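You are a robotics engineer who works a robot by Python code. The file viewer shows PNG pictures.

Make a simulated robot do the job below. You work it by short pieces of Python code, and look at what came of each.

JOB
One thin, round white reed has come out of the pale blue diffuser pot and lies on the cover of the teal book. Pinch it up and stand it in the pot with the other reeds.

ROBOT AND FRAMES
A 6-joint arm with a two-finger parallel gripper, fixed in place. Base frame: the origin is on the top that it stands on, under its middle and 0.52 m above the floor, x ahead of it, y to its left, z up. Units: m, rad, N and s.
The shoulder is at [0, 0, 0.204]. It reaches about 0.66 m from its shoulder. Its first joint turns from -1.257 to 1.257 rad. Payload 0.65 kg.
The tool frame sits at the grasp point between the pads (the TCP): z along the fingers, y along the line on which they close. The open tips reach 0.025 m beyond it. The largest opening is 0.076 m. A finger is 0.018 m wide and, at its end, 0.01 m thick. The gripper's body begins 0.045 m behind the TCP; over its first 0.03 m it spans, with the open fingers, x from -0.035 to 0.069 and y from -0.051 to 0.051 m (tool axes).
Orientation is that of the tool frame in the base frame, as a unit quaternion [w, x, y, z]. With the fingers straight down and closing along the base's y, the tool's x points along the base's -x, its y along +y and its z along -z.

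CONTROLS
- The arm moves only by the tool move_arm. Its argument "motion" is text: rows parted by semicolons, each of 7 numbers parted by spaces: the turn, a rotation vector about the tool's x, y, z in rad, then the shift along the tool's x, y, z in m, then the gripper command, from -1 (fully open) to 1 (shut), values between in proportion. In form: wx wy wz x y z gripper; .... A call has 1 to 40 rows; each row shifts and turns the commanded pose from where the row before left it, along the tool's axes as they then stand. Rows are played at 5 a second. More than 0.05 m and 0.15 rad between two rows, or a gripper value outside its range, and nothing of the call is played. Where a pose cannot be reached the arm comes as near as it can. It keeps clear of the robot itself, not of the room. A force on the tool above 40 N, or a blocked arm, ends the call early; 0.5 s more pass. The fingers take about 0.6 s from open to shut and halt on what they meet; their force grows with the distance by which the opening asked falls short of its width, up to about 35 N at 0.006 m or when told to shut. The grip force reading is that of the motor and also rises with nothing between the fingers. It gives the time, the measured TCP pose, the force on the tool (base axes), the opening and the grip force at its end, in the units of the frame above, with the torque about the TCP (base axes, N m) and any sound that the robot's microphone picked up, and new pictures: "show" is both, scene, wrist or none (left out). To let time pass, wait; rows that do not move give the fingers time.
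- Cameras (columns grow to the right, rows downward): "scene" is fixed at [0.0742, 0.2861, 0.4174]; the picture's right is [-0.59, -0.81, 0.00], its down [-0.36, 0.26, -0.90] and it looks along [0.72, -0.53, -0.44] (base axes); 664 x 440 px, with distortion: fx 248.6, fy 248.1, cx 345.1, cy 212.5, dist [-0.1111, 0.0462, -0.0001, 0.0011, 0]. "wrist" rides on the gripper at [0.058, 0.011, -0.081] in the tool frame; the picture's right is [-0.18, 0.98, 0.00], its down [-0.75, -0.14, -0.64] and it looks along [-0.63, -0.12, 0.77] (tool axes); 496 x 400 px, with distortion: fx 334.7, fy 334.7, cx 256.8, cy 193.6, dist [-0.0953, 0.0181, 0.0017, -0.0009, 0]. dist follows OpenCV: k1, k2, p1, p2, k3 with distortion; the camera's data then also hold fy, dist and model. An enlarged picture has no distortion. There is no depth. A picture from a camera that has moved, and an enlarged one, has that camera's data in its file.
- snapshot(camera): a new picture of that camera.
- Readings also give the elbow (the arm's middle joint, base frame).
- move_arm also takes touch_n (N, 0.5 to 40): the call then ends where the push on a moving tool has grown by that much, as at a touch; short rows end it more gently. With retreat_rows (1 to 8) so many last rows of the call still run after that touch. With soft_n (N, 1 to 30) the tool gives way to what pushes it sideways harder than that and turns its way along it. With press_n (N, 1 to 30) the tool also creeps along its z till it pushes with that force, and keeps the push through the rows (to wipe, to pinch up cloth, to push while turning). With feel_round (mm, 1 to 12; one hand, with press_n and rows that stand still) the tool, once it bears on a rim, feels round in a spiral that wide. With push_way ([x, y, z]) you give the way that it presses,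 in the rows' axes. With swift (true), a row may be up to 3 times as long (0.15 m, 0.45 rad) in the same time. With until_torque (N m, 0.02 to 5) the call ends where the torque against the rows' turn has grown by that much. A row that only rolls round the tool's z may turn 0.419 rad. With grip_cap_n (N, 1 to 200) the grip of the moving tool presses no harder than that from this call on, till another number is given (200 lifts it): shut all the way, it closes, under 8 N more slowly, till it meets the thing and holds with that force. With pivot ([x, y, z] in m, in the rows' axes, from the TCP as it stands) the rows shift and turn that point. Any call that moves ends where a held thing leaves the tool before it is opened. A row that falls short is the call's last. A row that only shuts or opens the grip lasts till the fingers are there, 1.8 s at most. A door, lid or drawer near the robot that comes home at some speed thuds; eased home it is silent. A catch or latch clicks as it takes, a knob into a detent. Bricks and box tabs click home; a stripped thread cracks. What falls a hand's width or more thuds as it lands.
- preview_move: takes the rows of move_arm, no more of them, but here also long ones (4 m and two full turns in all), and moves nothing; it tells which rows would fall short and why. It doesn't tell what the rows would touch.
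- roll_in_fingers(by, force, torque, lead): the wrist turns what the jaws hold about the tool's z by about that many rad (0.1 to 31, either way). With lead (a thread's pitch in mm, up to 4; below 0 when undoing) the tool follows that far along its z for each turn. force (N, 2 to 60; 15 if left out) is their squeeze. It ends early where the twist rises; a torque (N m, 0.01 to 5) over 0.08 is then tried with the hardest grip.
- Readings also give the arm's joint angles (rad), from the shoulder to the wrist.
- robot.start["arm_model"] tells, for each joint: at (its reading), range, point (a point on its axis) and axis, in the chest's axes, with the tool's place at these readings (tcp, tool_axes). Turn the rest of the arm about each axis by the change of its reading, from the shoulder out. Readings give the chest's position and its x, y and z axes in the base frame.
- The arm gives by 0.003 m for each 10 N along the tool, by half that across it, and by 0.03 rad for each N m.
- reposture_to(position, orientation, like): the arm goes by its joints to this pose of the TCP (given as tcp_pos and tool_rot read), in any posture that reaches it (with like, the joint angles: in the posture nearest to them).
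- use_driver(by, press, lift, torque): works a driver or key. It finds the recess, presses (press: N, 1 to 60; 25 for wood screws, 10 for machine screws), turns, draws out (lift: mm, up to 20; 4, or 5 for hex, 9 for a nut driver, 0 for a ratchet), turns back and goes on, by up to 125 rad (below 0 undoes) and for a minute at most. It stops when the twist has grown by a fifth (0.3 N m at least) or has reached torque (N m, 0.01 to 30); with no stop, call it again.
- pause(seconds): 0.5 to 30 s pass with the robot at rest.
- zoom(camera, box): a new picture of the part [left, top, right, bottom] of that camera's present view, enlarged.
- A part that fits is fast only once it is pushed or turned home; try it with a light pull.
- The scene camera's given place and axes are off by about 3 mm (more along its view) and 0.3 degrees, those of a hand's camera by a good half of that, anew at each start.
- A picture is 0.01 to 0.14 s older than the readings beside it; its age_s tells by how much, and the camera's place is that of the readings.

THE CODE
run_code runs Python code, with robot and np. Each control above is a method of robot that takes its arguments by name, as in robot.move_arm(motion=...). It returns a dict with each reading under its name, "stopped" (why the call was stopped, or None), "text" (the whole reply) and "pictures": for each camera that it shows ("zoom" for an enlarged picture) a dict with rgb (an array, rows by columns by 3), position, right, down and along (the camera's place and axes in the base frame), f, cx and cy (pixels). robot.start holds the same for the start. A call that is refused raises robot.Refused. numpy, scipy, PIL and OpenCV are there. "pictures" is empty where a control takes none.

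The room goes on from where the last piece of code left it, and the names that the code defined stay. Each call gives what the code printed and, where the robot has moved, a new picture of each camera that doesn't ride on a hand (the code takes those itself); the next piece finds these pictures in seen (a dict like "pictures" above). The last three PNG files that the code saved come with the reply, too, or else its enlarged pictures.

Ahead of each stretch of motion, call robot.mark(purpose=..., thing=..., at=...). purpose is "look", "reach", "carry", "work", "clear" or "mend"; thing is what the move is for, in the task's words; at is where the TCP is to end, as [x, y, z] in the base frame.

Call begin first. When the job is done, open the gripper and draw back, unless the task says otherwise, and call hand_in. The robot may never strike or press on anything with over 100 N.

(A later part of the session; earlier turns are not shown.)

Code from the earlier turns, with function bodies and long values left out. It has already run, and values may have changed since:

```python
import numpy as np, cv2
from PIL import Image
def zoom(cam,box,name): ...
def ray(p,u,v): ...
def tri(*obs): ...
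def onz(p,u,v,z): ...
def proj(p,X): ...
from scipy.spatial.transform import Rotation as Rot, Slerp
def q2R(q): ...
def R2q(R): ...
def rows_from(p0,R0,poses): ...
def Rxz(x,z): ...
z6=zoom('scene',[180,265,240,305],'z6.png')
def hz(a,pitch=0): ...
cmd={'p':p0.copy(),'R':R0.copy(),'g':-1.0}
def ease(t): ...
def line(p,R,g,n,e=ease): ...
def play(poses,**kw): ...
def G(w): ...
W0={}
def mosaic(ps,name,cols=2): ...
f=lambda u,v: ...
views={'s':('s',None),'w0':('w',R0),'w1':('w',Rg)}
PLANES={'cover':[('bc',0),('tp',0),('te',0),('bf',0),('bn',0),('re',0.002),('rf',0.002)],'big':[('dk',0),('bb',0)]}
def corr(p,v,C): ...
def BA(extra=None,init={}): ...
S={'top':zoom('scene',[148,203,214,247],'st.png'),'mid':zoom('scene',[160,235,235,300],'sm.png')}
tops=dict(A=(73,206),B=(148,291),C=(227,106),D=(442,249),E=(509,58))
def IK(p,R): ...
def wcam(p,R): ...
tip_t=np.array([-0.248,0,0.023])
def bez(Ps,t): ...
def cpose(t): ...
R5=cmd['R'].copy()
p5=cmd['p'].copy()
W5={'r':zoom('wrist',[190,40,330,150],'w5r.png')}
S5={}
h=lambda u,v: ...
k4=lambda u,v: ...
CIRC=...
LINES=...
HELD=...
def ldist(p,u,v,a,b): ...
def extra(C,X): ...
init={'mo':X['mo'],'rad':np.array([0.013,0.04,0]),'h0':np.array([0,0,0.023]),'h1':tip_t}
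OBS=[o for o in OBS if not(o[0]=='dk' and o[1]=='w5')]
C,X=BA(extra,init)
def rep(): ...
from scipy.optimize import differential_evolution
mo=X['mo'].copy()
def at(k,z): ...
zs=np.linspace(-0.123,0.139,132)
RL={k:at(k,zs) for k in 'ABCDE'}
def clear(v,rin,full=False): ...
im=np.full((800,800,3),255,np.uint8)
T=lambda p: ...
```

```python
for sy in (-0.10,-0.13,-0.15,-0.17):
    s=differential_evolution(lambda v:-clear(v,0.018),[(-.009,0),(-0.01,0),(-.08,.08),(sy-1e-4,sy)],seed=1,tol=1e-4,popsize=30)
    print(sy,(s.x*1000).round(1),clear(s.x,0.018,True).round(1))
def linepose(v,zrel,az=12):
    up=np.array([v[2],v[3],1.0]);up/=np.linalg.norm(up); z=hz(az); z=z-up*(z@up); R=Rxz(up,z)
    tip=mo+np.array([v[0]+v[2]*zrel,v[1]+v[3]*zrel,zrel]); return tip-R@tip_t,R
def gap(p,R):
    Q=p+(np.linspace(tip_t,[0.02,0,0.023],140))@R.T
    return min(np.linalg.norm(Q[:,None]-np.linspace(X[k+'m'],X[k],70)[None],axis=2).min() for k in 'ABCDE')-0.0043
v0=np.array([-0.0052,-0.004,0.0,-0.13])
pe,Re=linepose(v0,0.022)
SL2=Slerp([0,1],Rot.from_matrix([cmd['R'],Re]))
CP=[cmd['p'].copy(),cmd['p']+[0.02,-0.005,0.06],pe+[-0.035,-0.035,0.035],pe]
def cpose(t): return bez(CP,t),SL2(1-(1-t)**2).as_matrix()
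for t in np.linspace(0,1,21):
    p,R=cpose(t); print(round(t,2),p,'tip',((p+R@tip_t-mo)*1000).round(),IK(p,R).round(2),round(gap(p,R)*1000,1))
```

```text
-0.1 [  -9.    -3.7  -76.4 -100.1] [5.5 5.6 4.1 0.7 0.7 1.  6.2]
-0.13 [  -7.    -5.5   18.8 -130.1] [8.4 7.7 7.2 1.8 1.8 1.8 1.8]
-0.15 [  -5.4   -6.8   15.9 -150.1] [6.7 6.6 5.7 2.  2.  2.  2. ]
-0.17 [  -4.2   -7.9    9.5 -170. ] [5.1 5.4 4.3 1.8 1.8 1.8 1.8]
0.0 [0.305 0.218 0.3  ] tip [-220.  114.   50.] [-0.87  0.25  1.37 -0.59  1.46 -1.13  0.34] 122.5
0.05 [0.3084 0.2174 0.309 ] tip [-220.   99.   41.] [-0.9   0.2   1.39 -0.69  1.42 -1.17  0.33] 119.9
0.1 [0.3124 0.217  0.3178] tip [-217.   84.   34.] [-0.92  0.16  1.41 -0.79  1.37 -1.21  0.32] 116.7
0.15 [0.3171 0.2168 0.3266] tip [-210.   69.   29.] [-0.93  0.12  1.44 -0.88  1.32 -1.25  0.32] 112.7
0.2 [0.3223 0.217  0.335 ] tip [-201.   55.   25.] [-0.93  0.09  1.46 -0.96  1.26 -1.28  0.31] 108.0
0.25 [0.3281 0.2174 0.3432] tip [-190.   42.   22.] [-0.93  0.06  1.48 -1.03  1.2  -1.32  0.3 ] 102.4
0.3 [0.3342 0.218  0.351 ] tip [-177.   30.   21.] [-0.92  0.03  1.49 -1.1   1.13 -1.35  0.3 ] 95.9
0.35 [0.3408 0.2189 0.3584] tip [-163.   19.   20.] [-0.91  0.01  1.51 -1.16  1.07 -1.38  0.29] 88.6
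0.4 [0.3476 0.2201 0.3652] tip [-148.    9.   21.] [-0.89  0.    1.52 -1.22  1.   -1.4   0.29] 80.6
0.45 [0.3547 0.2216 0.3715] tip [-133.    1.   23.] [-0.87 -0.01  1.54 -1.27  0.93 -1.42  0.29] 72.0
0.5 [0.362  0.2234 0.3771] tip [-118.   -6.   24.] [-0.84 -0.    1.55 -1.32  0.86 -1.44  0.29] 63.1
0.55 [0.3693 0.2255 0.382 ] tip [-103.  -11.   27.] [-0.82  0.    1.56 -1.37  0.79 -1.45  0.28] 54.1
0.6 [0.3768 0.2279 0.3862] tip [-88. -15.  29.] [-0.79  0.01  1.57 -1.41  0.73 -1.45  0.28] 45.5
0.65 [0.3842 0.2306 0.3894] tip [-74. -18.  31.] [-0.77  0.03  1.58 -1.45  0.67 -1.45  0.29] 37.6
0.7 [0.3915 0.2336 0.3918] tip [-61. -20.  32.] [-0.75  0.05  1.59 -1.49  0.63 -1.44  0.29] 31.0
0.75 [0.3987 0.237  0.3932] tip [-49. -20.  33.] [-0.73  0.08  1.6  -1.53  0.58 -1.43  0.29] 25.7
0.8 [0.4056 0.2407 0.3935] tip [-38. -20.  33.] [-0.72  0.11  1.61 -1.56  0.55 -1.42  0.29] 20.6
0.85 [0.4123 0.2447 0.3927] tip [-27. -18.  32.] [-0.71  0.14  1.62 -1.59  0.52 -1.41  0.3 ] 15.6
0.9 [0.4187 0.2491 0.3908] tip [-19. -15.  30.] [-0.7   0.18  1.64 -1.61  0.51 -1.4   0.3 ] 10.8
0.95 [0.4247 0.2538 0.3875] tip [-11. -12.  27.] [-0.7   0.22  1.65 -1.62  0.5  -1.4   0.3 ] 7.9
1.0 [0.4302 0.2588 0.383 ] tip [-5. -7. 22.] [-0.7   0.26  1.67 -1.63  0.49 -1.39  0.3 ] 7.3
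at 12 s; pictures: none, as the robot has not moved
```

```python
robot.mark(purpose='carry',thing='white reed to the diffuser pot',at=[float(a) for a in pe])
n=15;P=[(*cpose(float(np.clip(ease(i/n),0,1))),1.0) for i in range(1,n+1)]
pv=robot.preview_move(motion=rows_from(cmd['p'],cmd['R'],P+[(*linepose(np.array([-0.0054,-0.0068,0.016,-0.15]),-0.125),1.0)]))['text'];print(pv)
assert pv.startswith('every')
r=play(P,show='both')
w6=r['pictures']['wrist'];s6=r['pictures']['scene'];R6=cmd['R'].copy();p6=cmd['p'].copy()
S6={'m':zoom('scene',[178,258,244,302],'s6m.png'),'a':zoom('scene',[140,90,280,310],'s6a.png')}
W6={'r':zoom('wrist',[190,40,330,150],'w6r.png')}
for k in S6: print(proj(corr(S6[k],'s',C),[p6+R6@tip_t,p6+R6@(tip_t+[0.03,0,0]),p6+R6@[-0.03,0,0.023]]))
```

```text
every row is in reach
Traceback (most recent call last):
  File "code24", line 6, in <module>
    r=play(P,show='both')
  File "code7", line 11, in play
    r=robot.move_arm(motion=rows_from(cmd['p'],cmd['R'],poses),**kw)
Refused: row 4 steps farther than a row can; nothing moved
at 12 s; pictures: scene
```

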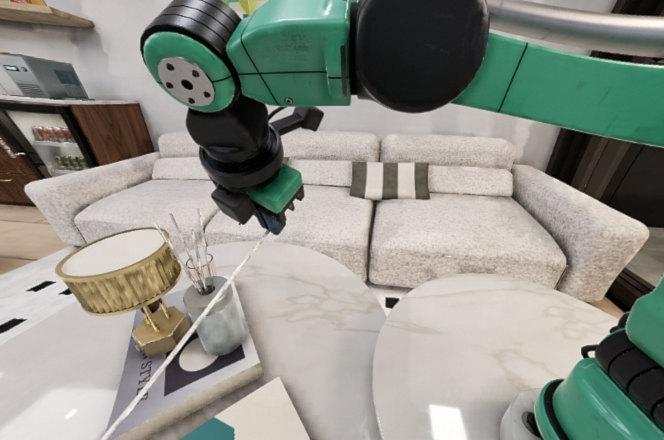

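```python
n=22;P=[(*cpose(float(np.clip(ease(i/n),0,1))),1.0) for i in range(1,n+1)]
print(max(Rot.from_matrix(a[1].T@b[1]).magnitude() for a,b in zip(P[:-1],P[1:])))
r=play(P,show='both')
w6=r['pictures']['wrist'];s6=r['pictures']['scene'];R6=cmd['R'].copy();p6=cmd['p'].copy()
S6={'m':zoom('scene',[178,258,244,302],'s6m.png'),'a':zoom('scene',[140,90,280,310],'s6a.png')}
W6={'r':zoom('wrist',[190,40,330,150],'w6r.png')}
print(p6,R2q(R6))
for k in S6: print(proj(corr(S6[k],'s',C),[p6+R6@tip_t,p6+R6@(tip_t+[0.03,0,0]),p6+R6@[-0.03,0,0.023]]))
```

```text
0.13044990944864868
t: 17.1
tcp_pos: [0.4287, 0.2587, 0.3827]
tool_rot: [-0.118, 0.697, 0.027, 0.707]
contact_force: [-0.5, 0.5, 0.1]
torque: [-0.01, -0.05, 0.01]
width: 0.0034
gripper_force: 15.2
joint angles: [-0.7, 0.255, 0.0, 1.667, -1.627, 0.497, -1.393]
elbow: [0.0358, 0.0324, 0.3956]
joints allow a turn about the tool's z of: [4.363, -1.571]
chest position: [-0.0013, -0.0004, 0.2047]
chest axes: [[1.0, 0.0, 0.0], [0.0, 1.0, 0.0], [0.0, 0.0, 1.0]]
s6m.png (441, 664, 3) 2246.7 1598.7 -419.3
s6a.png (441, 664, 3) 463.7 598.5 245.4
w6r.png (394, 496, 3) 1154.8 236.1 545.0
[0.4302 0.2588 0.383 ] [-0.11859037915086394, 0.6970913297214751, 0.0277351263682748, 0.7065626389537843]
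[[  312.4755   221.6811]
 [  292.9528    80.6185]
 [  139.1106 -1030.9785]]
[[333.0341 377.6931]
 [329.0048 348.579 ]
 [297.253  119.1547]]
at 17 s; pictures: scene, s6m.png, s6a.png, w6r.png
```

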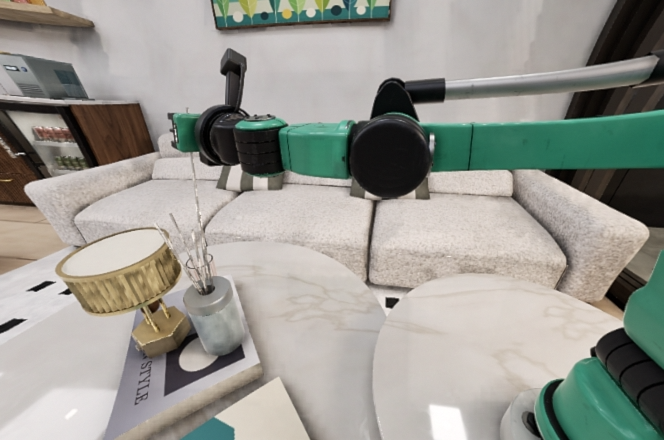

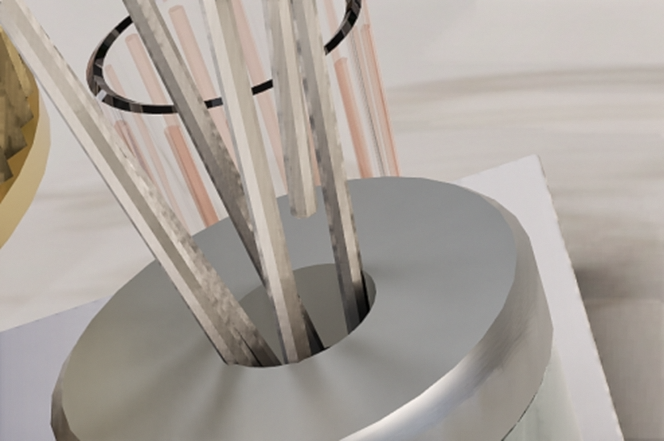

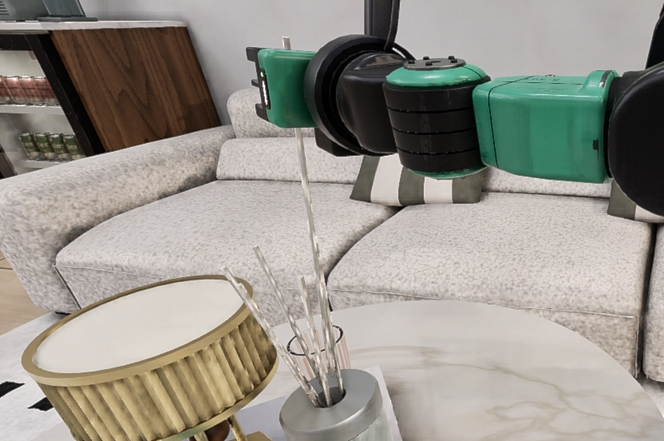

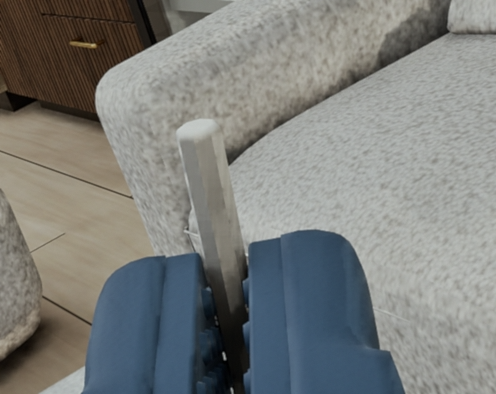

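```python
S6['t']=zoom('scene',[196,268,222,292],'s6t.png')
S6['u']=zoom('scene',[170,100,210,125],'s6u.png')
q=corr(S6['m'],'s',C); tp=p6+R6@tip_t
print('plan',(tp-mo)*1000)
for dz in (-0.001,0,0.001,0.002): print((onz(q,303,211,tp[2]+dz)-mo)*1000)
print(proj(corr(S6['t'],'s',C),tp), proj(corr(S6['u'],'s',C),p6+R6@[0.0195,0,0.023]))
```

```text
s6t.png (441, 664, 3) 3560.3 2362.8 -789.2
s6u.png (441, 664, 3) 3560.3 2679.5 1735.2
plan [-5.2  -6.86 22.  ]
[ 0.2623 -5.9186 21.    ]
[-1.1182 -5.9437 22.    ]
[-2.4987 -5.9688 23.    ]
[-3.8791 -5.9939 24.    ]
[[324.5461 226.5498]] [[283.2051 163.9017]]
at 17 s; pictures: s6t.png, s6u.png
```

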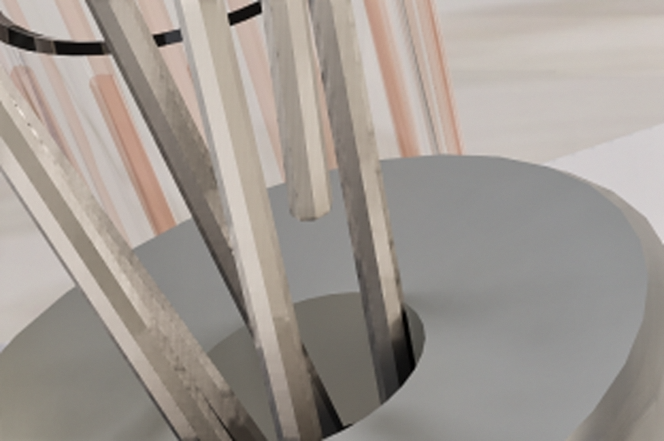

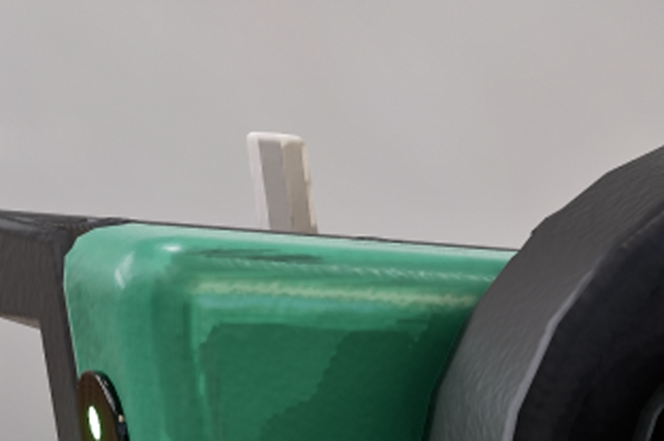

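```python
views['w6']=('w',R6)
p6e=(p6+np.array(r['tcp_pos']))/2
def extra2(C,X):
    rr=extra(C,X); Rr=Rot.from_rotvec(C['w6'][:3]).as_matrix()@R6; pp=p6e+C['w6'][3:]
    u=X['h0']-X['h1'];u/=np.linalg.norm(u); top=X['h1']+u*np.linalg.norm(X['rf']-X['re'])
    rr+=list((proj(corr(S6['t'],'s',C),pp+Rr@X['h1'])[0]-[309.5,210])/3.0)+list((proj(corr(S6['u'],'s',C),pp+Rr@top)[0]-[275,136])/3.0)
    rr.append((top[0]-(0.2523-X['re'][1]))/0.0005)
    return rr
C,X=BA(extra2,init); rep()
tipw=p6e+C['w6'][3:]+Rot.from_rotvec(C['w6'][:3]).as_matrix()@R6@X['h1']
print('tip rel',(tipw-X['mo'])*1000)
```

```text
chi2 52.188765807813084 dof 118
s [ 0.0029  0.0022  0.0017 -0.004   0.0031 -0.0001]
w [-0.0008  0.0012 -0.0003 -0.0009 -0.0007 -0.0011]
w0 [ 0.0002 -0.0007 -0.0003  0.0004 -0.     -0.0003]
w1 [-0.0004 -0.0008  0.0003  0.0004 -0.0001 -0.0001]
w2 [-0.0003  0.0003  0.0008 -0.0007 -0.0005  0.0002]
w5 [ 0.0002  0.0002 -0.0011 -0.0002  0.0001 -0.0002]
w6 [-0.0001 -0.0002 -0.      0.0001  0.0001  0.0005]
re [ 0.2554  0.2326 -0.0344] [0.0006 0.0006 0.0008]
bc [ 0.3396  0.2405 -0.0365] [0.0007 0.0006 0.0008]
dk [ 0.3954  0.2806 -0.0155] [0.001  0.0007 0.0012]
bb [ 0.3714  0.2612 -0.0154] [0.0009 0.0006 0.0012]
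tp [ 0.2384  0.3501 -0.0364] [0.0006 0.0007 0.0008]
te [ 0.3049  0.3279 -0.0364] [0.0007 0.0006 0.0008]
rf [ 0.2554  0.4999 -0.0345] [0.0008 0.0007 0.0008]
bf [ 0.3391  0.4963 -0.0365] [0.0009 0.0009 0.0008]
bn [ 0.1714  0.2402 -0.0365] [0.0007 0.0007 0.0008]
b2 [ 0.6523  0.2424 -0.0155] [0.0017 0.001  0.0012]
E [0.4866 0.2771 0.2532] [0.0019 0.0006 0.0011]
C [0.4954 0.3175 0.2526] [0.0019 0.0007 0.001 ]
A [0.4664 0.3377 0.2534] [0.0016 0.0007 0.0009]
B [0.4315 0.3293 0.2527] [0.0014 0.0006 0.0009]
D [0.4205 0.2941 0.2526] [0.0014 0.0006 0.001 ]
mo [0.4579 0.3021 0.1146] [0.0012 0.0006 0.0011]
rad [0.0128 0.0367 0.    ] [0.0002 0.0002 0.0002]
h0 [0.     0.0001 0.0232] [0.0001 0.0003 0.0005]
h1 [-0.2474 -0.0003  0.0246] [0.0007 0.0005 0.0009]
Am [0.4636 0.3117 0.1146] [0.002  0.0013 0.0011]
Bm [0.4538 0.313  0.1146] [0.0014 0.0008 0.0011]
Cm [0.4704 0.3042 0.1146] [0.0018 0.0008 0.0011]
Dm [0.4478 0.3038 0.1146] [0.0014 0.0007 0.0011]
Em [0.4658 0.2925 0.1146] [0.002  0.0006 0.0011]
[('bc', 'w5', 1.9)]
A mouth [5.7 9.6 0. ] top [  8.5  35.6 138.8] lean 10.7 foot [   3.2  -13.6 -123.1]
B mouth [-4.1 10.9  0. ] top [-26.4  27.2 138.1] lean 11.3 foot [  15.8   -3.7 -123.2]
C mouth [12.5  2.1 -0. ] top [ 37.5  15.4 138. ] lean 11.6 foot [  -9.8   -9.7 -123. ]
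D mouth [-10.1   1.7   0. ] top [-37.5  -8.  138. ] lean 11.9 foot [  14.3   10.3 -122.8]
E mouth [ 7.8 -9.6  0. ] top [ 28.7 -25.  138.5] lean 10.6 foot [ -10.7    4.2 -123.4]
tip rel [-4.2744 -5.9653 24.1318]
at 17 s; pictures: none, as the robot has not moved
```

```python
mo=X['mo'].copy(); tip_t=R6.T@(tipw-p6); RL={k:at(k,zs) for k in 'ABCDE'}
t0=tipw-mo; va=np.array([t0[0],t0[1]+0.13*t0[2],0,-0.13]); vb=np.array([-0.0052,-0.0068,0.014,-0.152])
def ipose(z):
    s=ease(np.clip((t0[2]-z)/(t0[2]+0.04),0,1)); a=12+3*np.clip((t0[2]-z)/0.12,0,1)
    return linepose(va+(vb-va)*s,z,a)
print(ipose(t0[2])[0]-cmd['p'])
robot.mark(purpose='carry',thing='white reed into the diffuser pot',at=[float(a) for a in ipose(-0.123)[0]])
P=[(*ipose(z),1.0) for z in np.linspace(t0[2],-0.097,26)[1:]]
pv=robot.preview_move(motion=rows_from(cmd['p'],cmd['R'],P))['text'];print(pv); assert pv.startswith('every')
r=play(P,touch_n=1.5,show='both')
w7=r['pictures']['wrist'];Image.fromarray(w7['rgb']).resize((992,800),Image.LANCZOS).save('w7.png')
S7={'m':zoom('scene',[178,258,244,302],'s7m.png')}
W7={'r':zoom('wrist',[190,40,330,150],'w7r.png')}
print(proj(w7,[X[k] for k in 'ABCDE'])*2)
```

```text
[0. 0. 0.]
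every row is in reach
t: 22.6
tcp_pos: [0.4299, 0.266, 0.2608]
tool_rot: [-0.144, 0.697, 0.038, 0.702]
contact_force: [0.0, 0.3, -0.9]
torque: [0.0, -0.04, -0.03]
width: 0.0034
gripper_force: 15.4
joint angles: [-0.693, 0.489, 0.0, 2.239, -1.632, 0.438, -1.367]
elbow: [0.0731, 0.0578, 0.38]
joints allow a turn about the tool's z of: [4.363, -1.571]
chest position: [-0.0013, -0.0004, 0.2047]
chest axes: [[1.0, 0.0, 0.0], [0.0, 1.0, 0.0], [0.0, 0.0, 1.0]]
s7m.png (441, 664, 3) 2246.7 1598.7 -419.3
w7r.png (394, 496, 3) 1154.8 236.1 545.0
[[284.4098 309.3647]
 [233.4826 409.5667]
 [401.2551 235.2354]
 [353.5411 441.5645]
 [538.6142 221.2128]]
at 23 s; pictures: scene, w7.png, s7m.png, w7r.png
```

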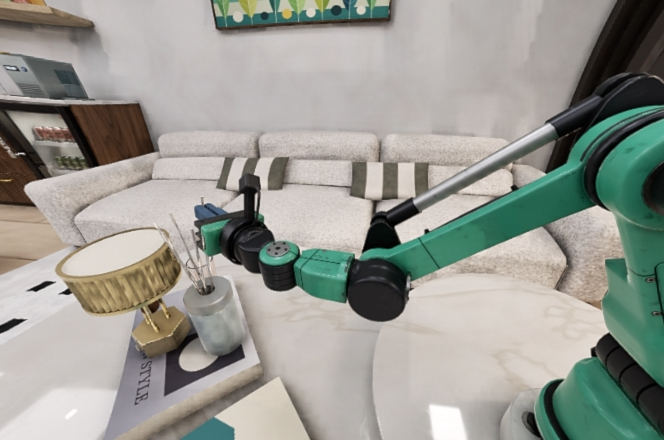

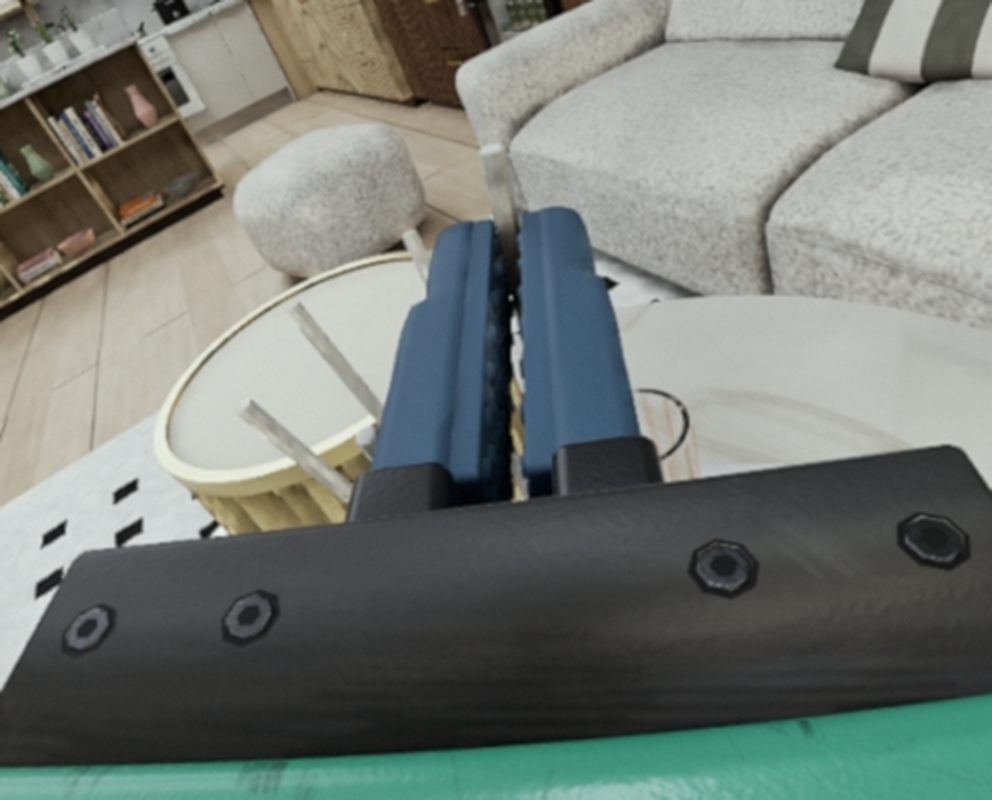

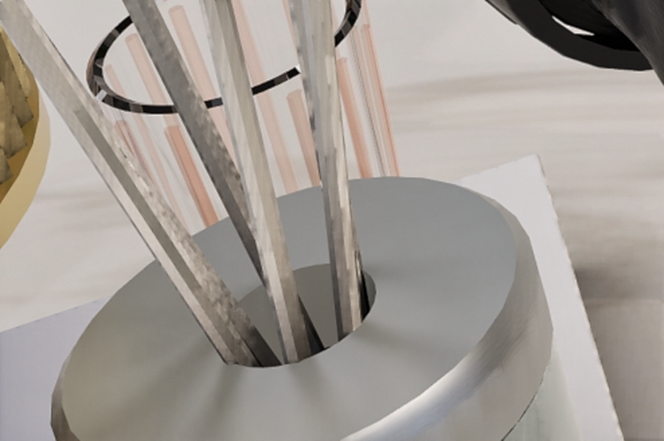

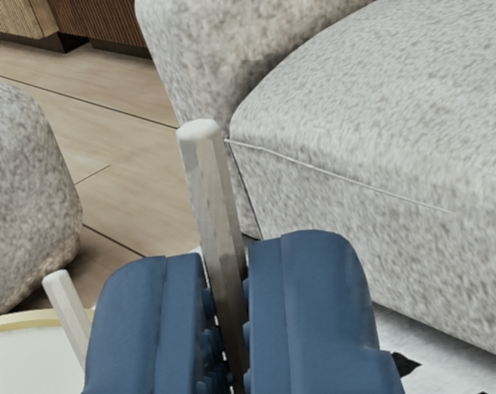

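```python
print(cmd['p'])
pf,Rf=ipose(-0.123)
for k in 'ABCDE': print(k,(Rf.T@(X[k]-pf)*1000).round(1))
P=[(*ipose(z),1.0) for z in (-0.101,-0.106,-0.111,-0.115,-0.118,-0.120,-0.1215,-0.1227,-0.1237,-0.1247,-0.1257,-0.1267)]
r=play(P,touch_n=1.2,show='both')
w8=r['pictures']['wrist'];Image.fromarray(w8['rgb']).resize((992,800),Image.LANCZOS).save('w8.png')
S8={'m':zoom('scene',[178,258,244,302],'s8m.png')}
W8={'r':zoom('wrist',[190,40,330,150],'w8r.png')}
print('foot',(np.array(r['tcp_pos'])+q2R(r['tool_rot'])@tip_t-mo)*1000)
```

```text
[0.4316 0.2663 0.2611]
A [  8.4 -58.2  51.6]
B [  8.5 -59.   15.7]
C [ 11.1 -31.3  74.5]
D [ 13.6 -28.2  -3.9]
E [17.6  4.9 55.7]
t: 25.6
tcp_pos: [0.4316, 0.27, 0.2334]
tool_rot: [-0.144, 0.697, 0.037, 0.702]
contact_force: [-0.7, 0.6, -0.1]
torque: [0.05, -0.04, 0.04]
width: 0.0034
gripper_force: 15.1
joint angles: [-0.702, 0.592, 0.0, 2.353, -1.632, 0.447, -1.368]
elbow: [0.0879, 0.0711, 0.3701]
joints allow a turn about the tool's z of: [4.363, -1.571]
chest position: [-0.0013, -0.0004, 0.2047]
chest axes: [[1.0, 0.0, 0.0], [0.0, 1.0, 0.0], [0.0, 0.0, 1.0]]
stopped in row 12: the force on the tool changed by as much as was asked; the commanded pose now lies on the row's line, as far along as the tool got
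s8m.png (441, 664, 3) 2246.7 1598.7 -419.3
w8r.png (394, 496, 3) 1154.8 236.1 545.0
foot [  -6.1995   11.6662 -124.6494]
at 26 s; pictures: scene, w8.png, s8m.png, w8r.png
```

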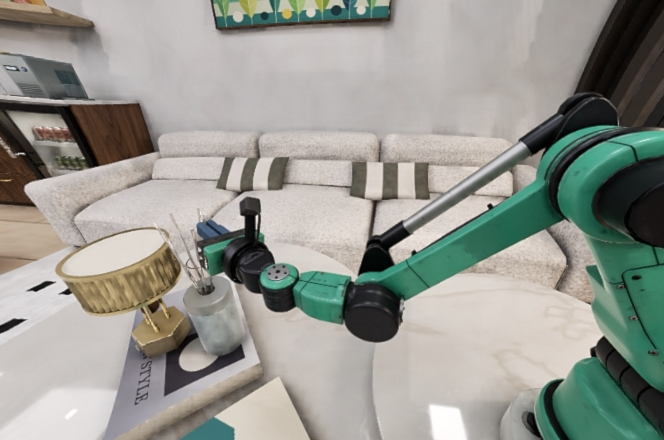

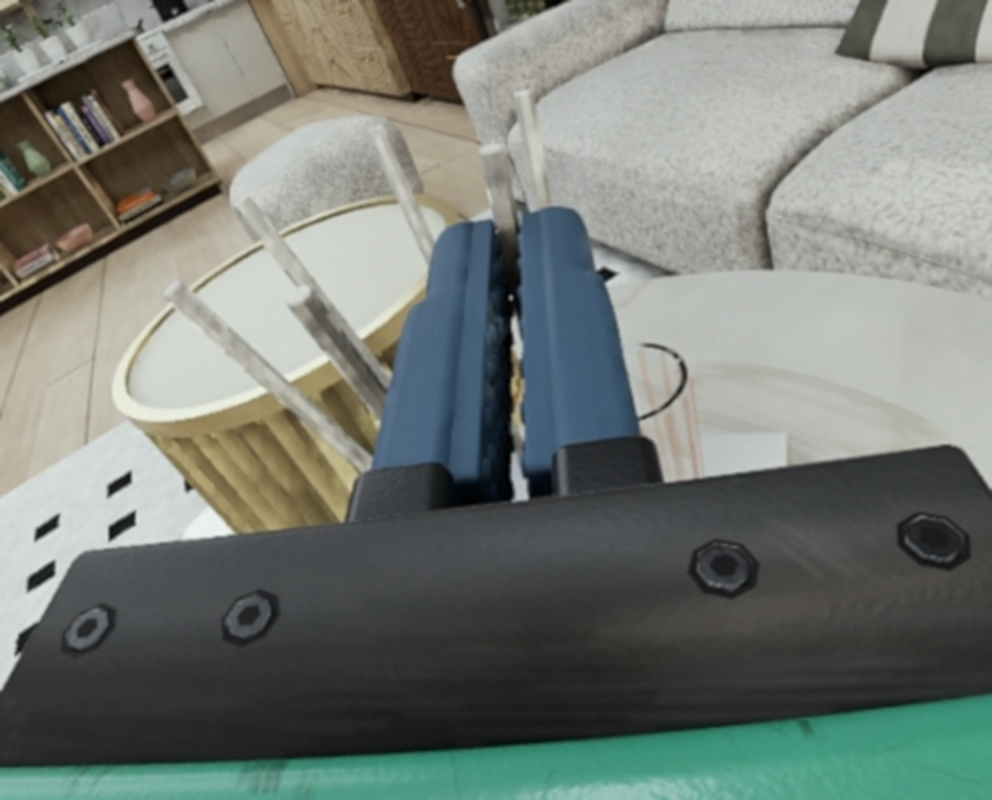

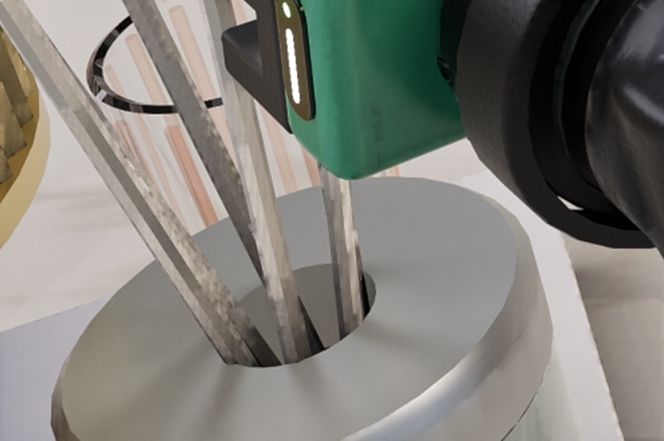

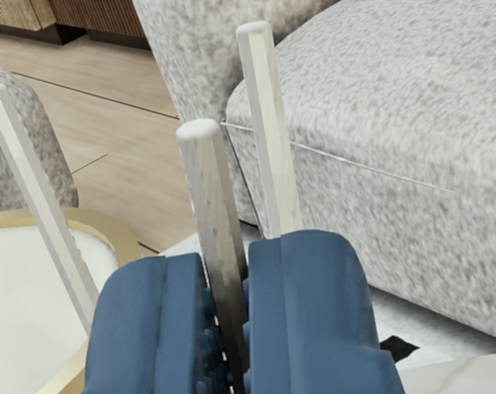

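```python
Rc=cmd['R'];pc=cmd['p'].copy();g=G(0.015)
pend=pc+Rc@[0.085,0,-0.085]
robot.mark(purpose='clear',thing='white reed in the diffuser pot',at=[float(a) for a in pend])
P=[(pc,Rc,g),(pc,Rc,g)]
n=10
for i in range(1,n+1):
    s=ease(i/n); P.append((pc+(pend-pc)*s,Rc,g if i<8 else g+(-1-g)*(i-7)/3))
pv=robot.preview_move(motion=rows_from(cmd['p'],cmd['R'],P))['text'];print(pv); assert pv.startswith('every')
r=play(P,show='both')
w9=r['pictures']['wrist'];Image.fromarray(w9['rgb']).resize((992,800),Image.LANCZOS).save('w9.png')
S9={'m':zoom('scene',[178,258,244,302],'s9m.png'),'a':zoom('scene',[130,190,290,370],'s9a.png')}
```

```text
every row is in reach
t: 28.8
tcp_pos: [0.3507, 0.2344, 0.3159]
tool_rot: [-0.145, 0.696, 0.036, 0.702]
contact_force: [0.7, -0.2, 0.4]
torque: [0.0, -0.01, -0.04]
width: 0.0757
gripper_force: 0.0
joint angles: [-0.794, -0.035, 0.0, 2.053, -1.627, 0.539, -1.37]
elbow: [-0.009, -0.0039, 0.4037]
joints allow a turn about the tool's z of: [4.363, -1.571]
chest position: [-0.0013, -0.0004, 0.2047]
chest axes: [[1.0, 0.0, 0.0], [0.0, 1.0, 0.0], [0.0, 0.0, 1.0]]
s9m.png (441, 664, 3) 2246.7 1598.7 -419.3
s9a.png (441, 664, 3) 566.0 658.2 54.7
at 29 s; pictures: scene, w9.png, s9m.png, s9a.png
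```

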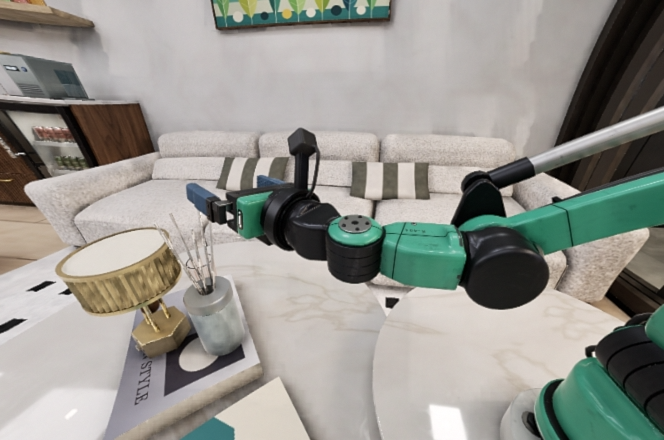

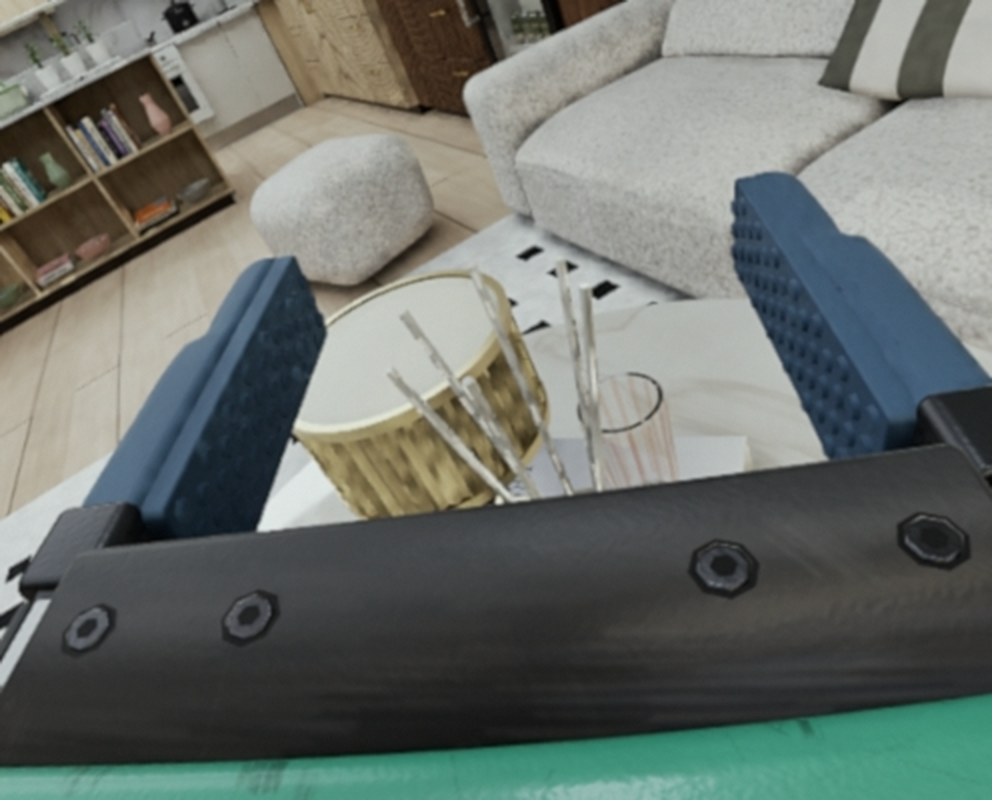

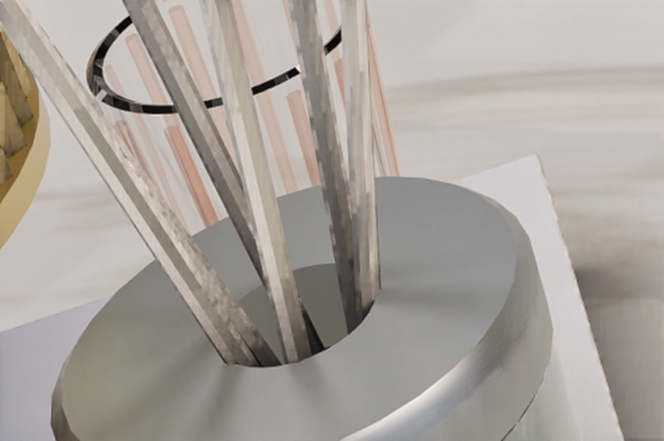

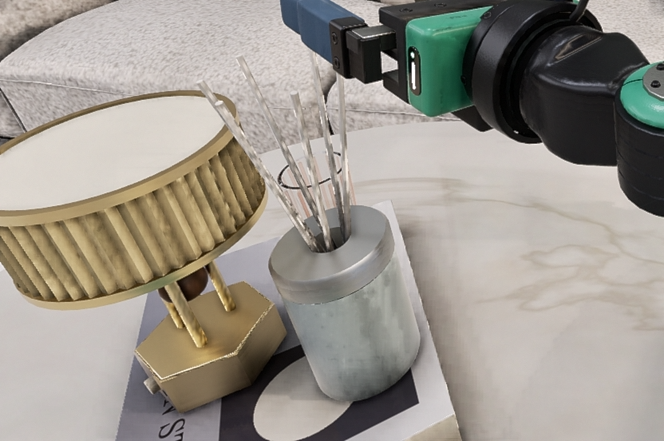

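Request:
hand_in()

```text
Handed in.
```

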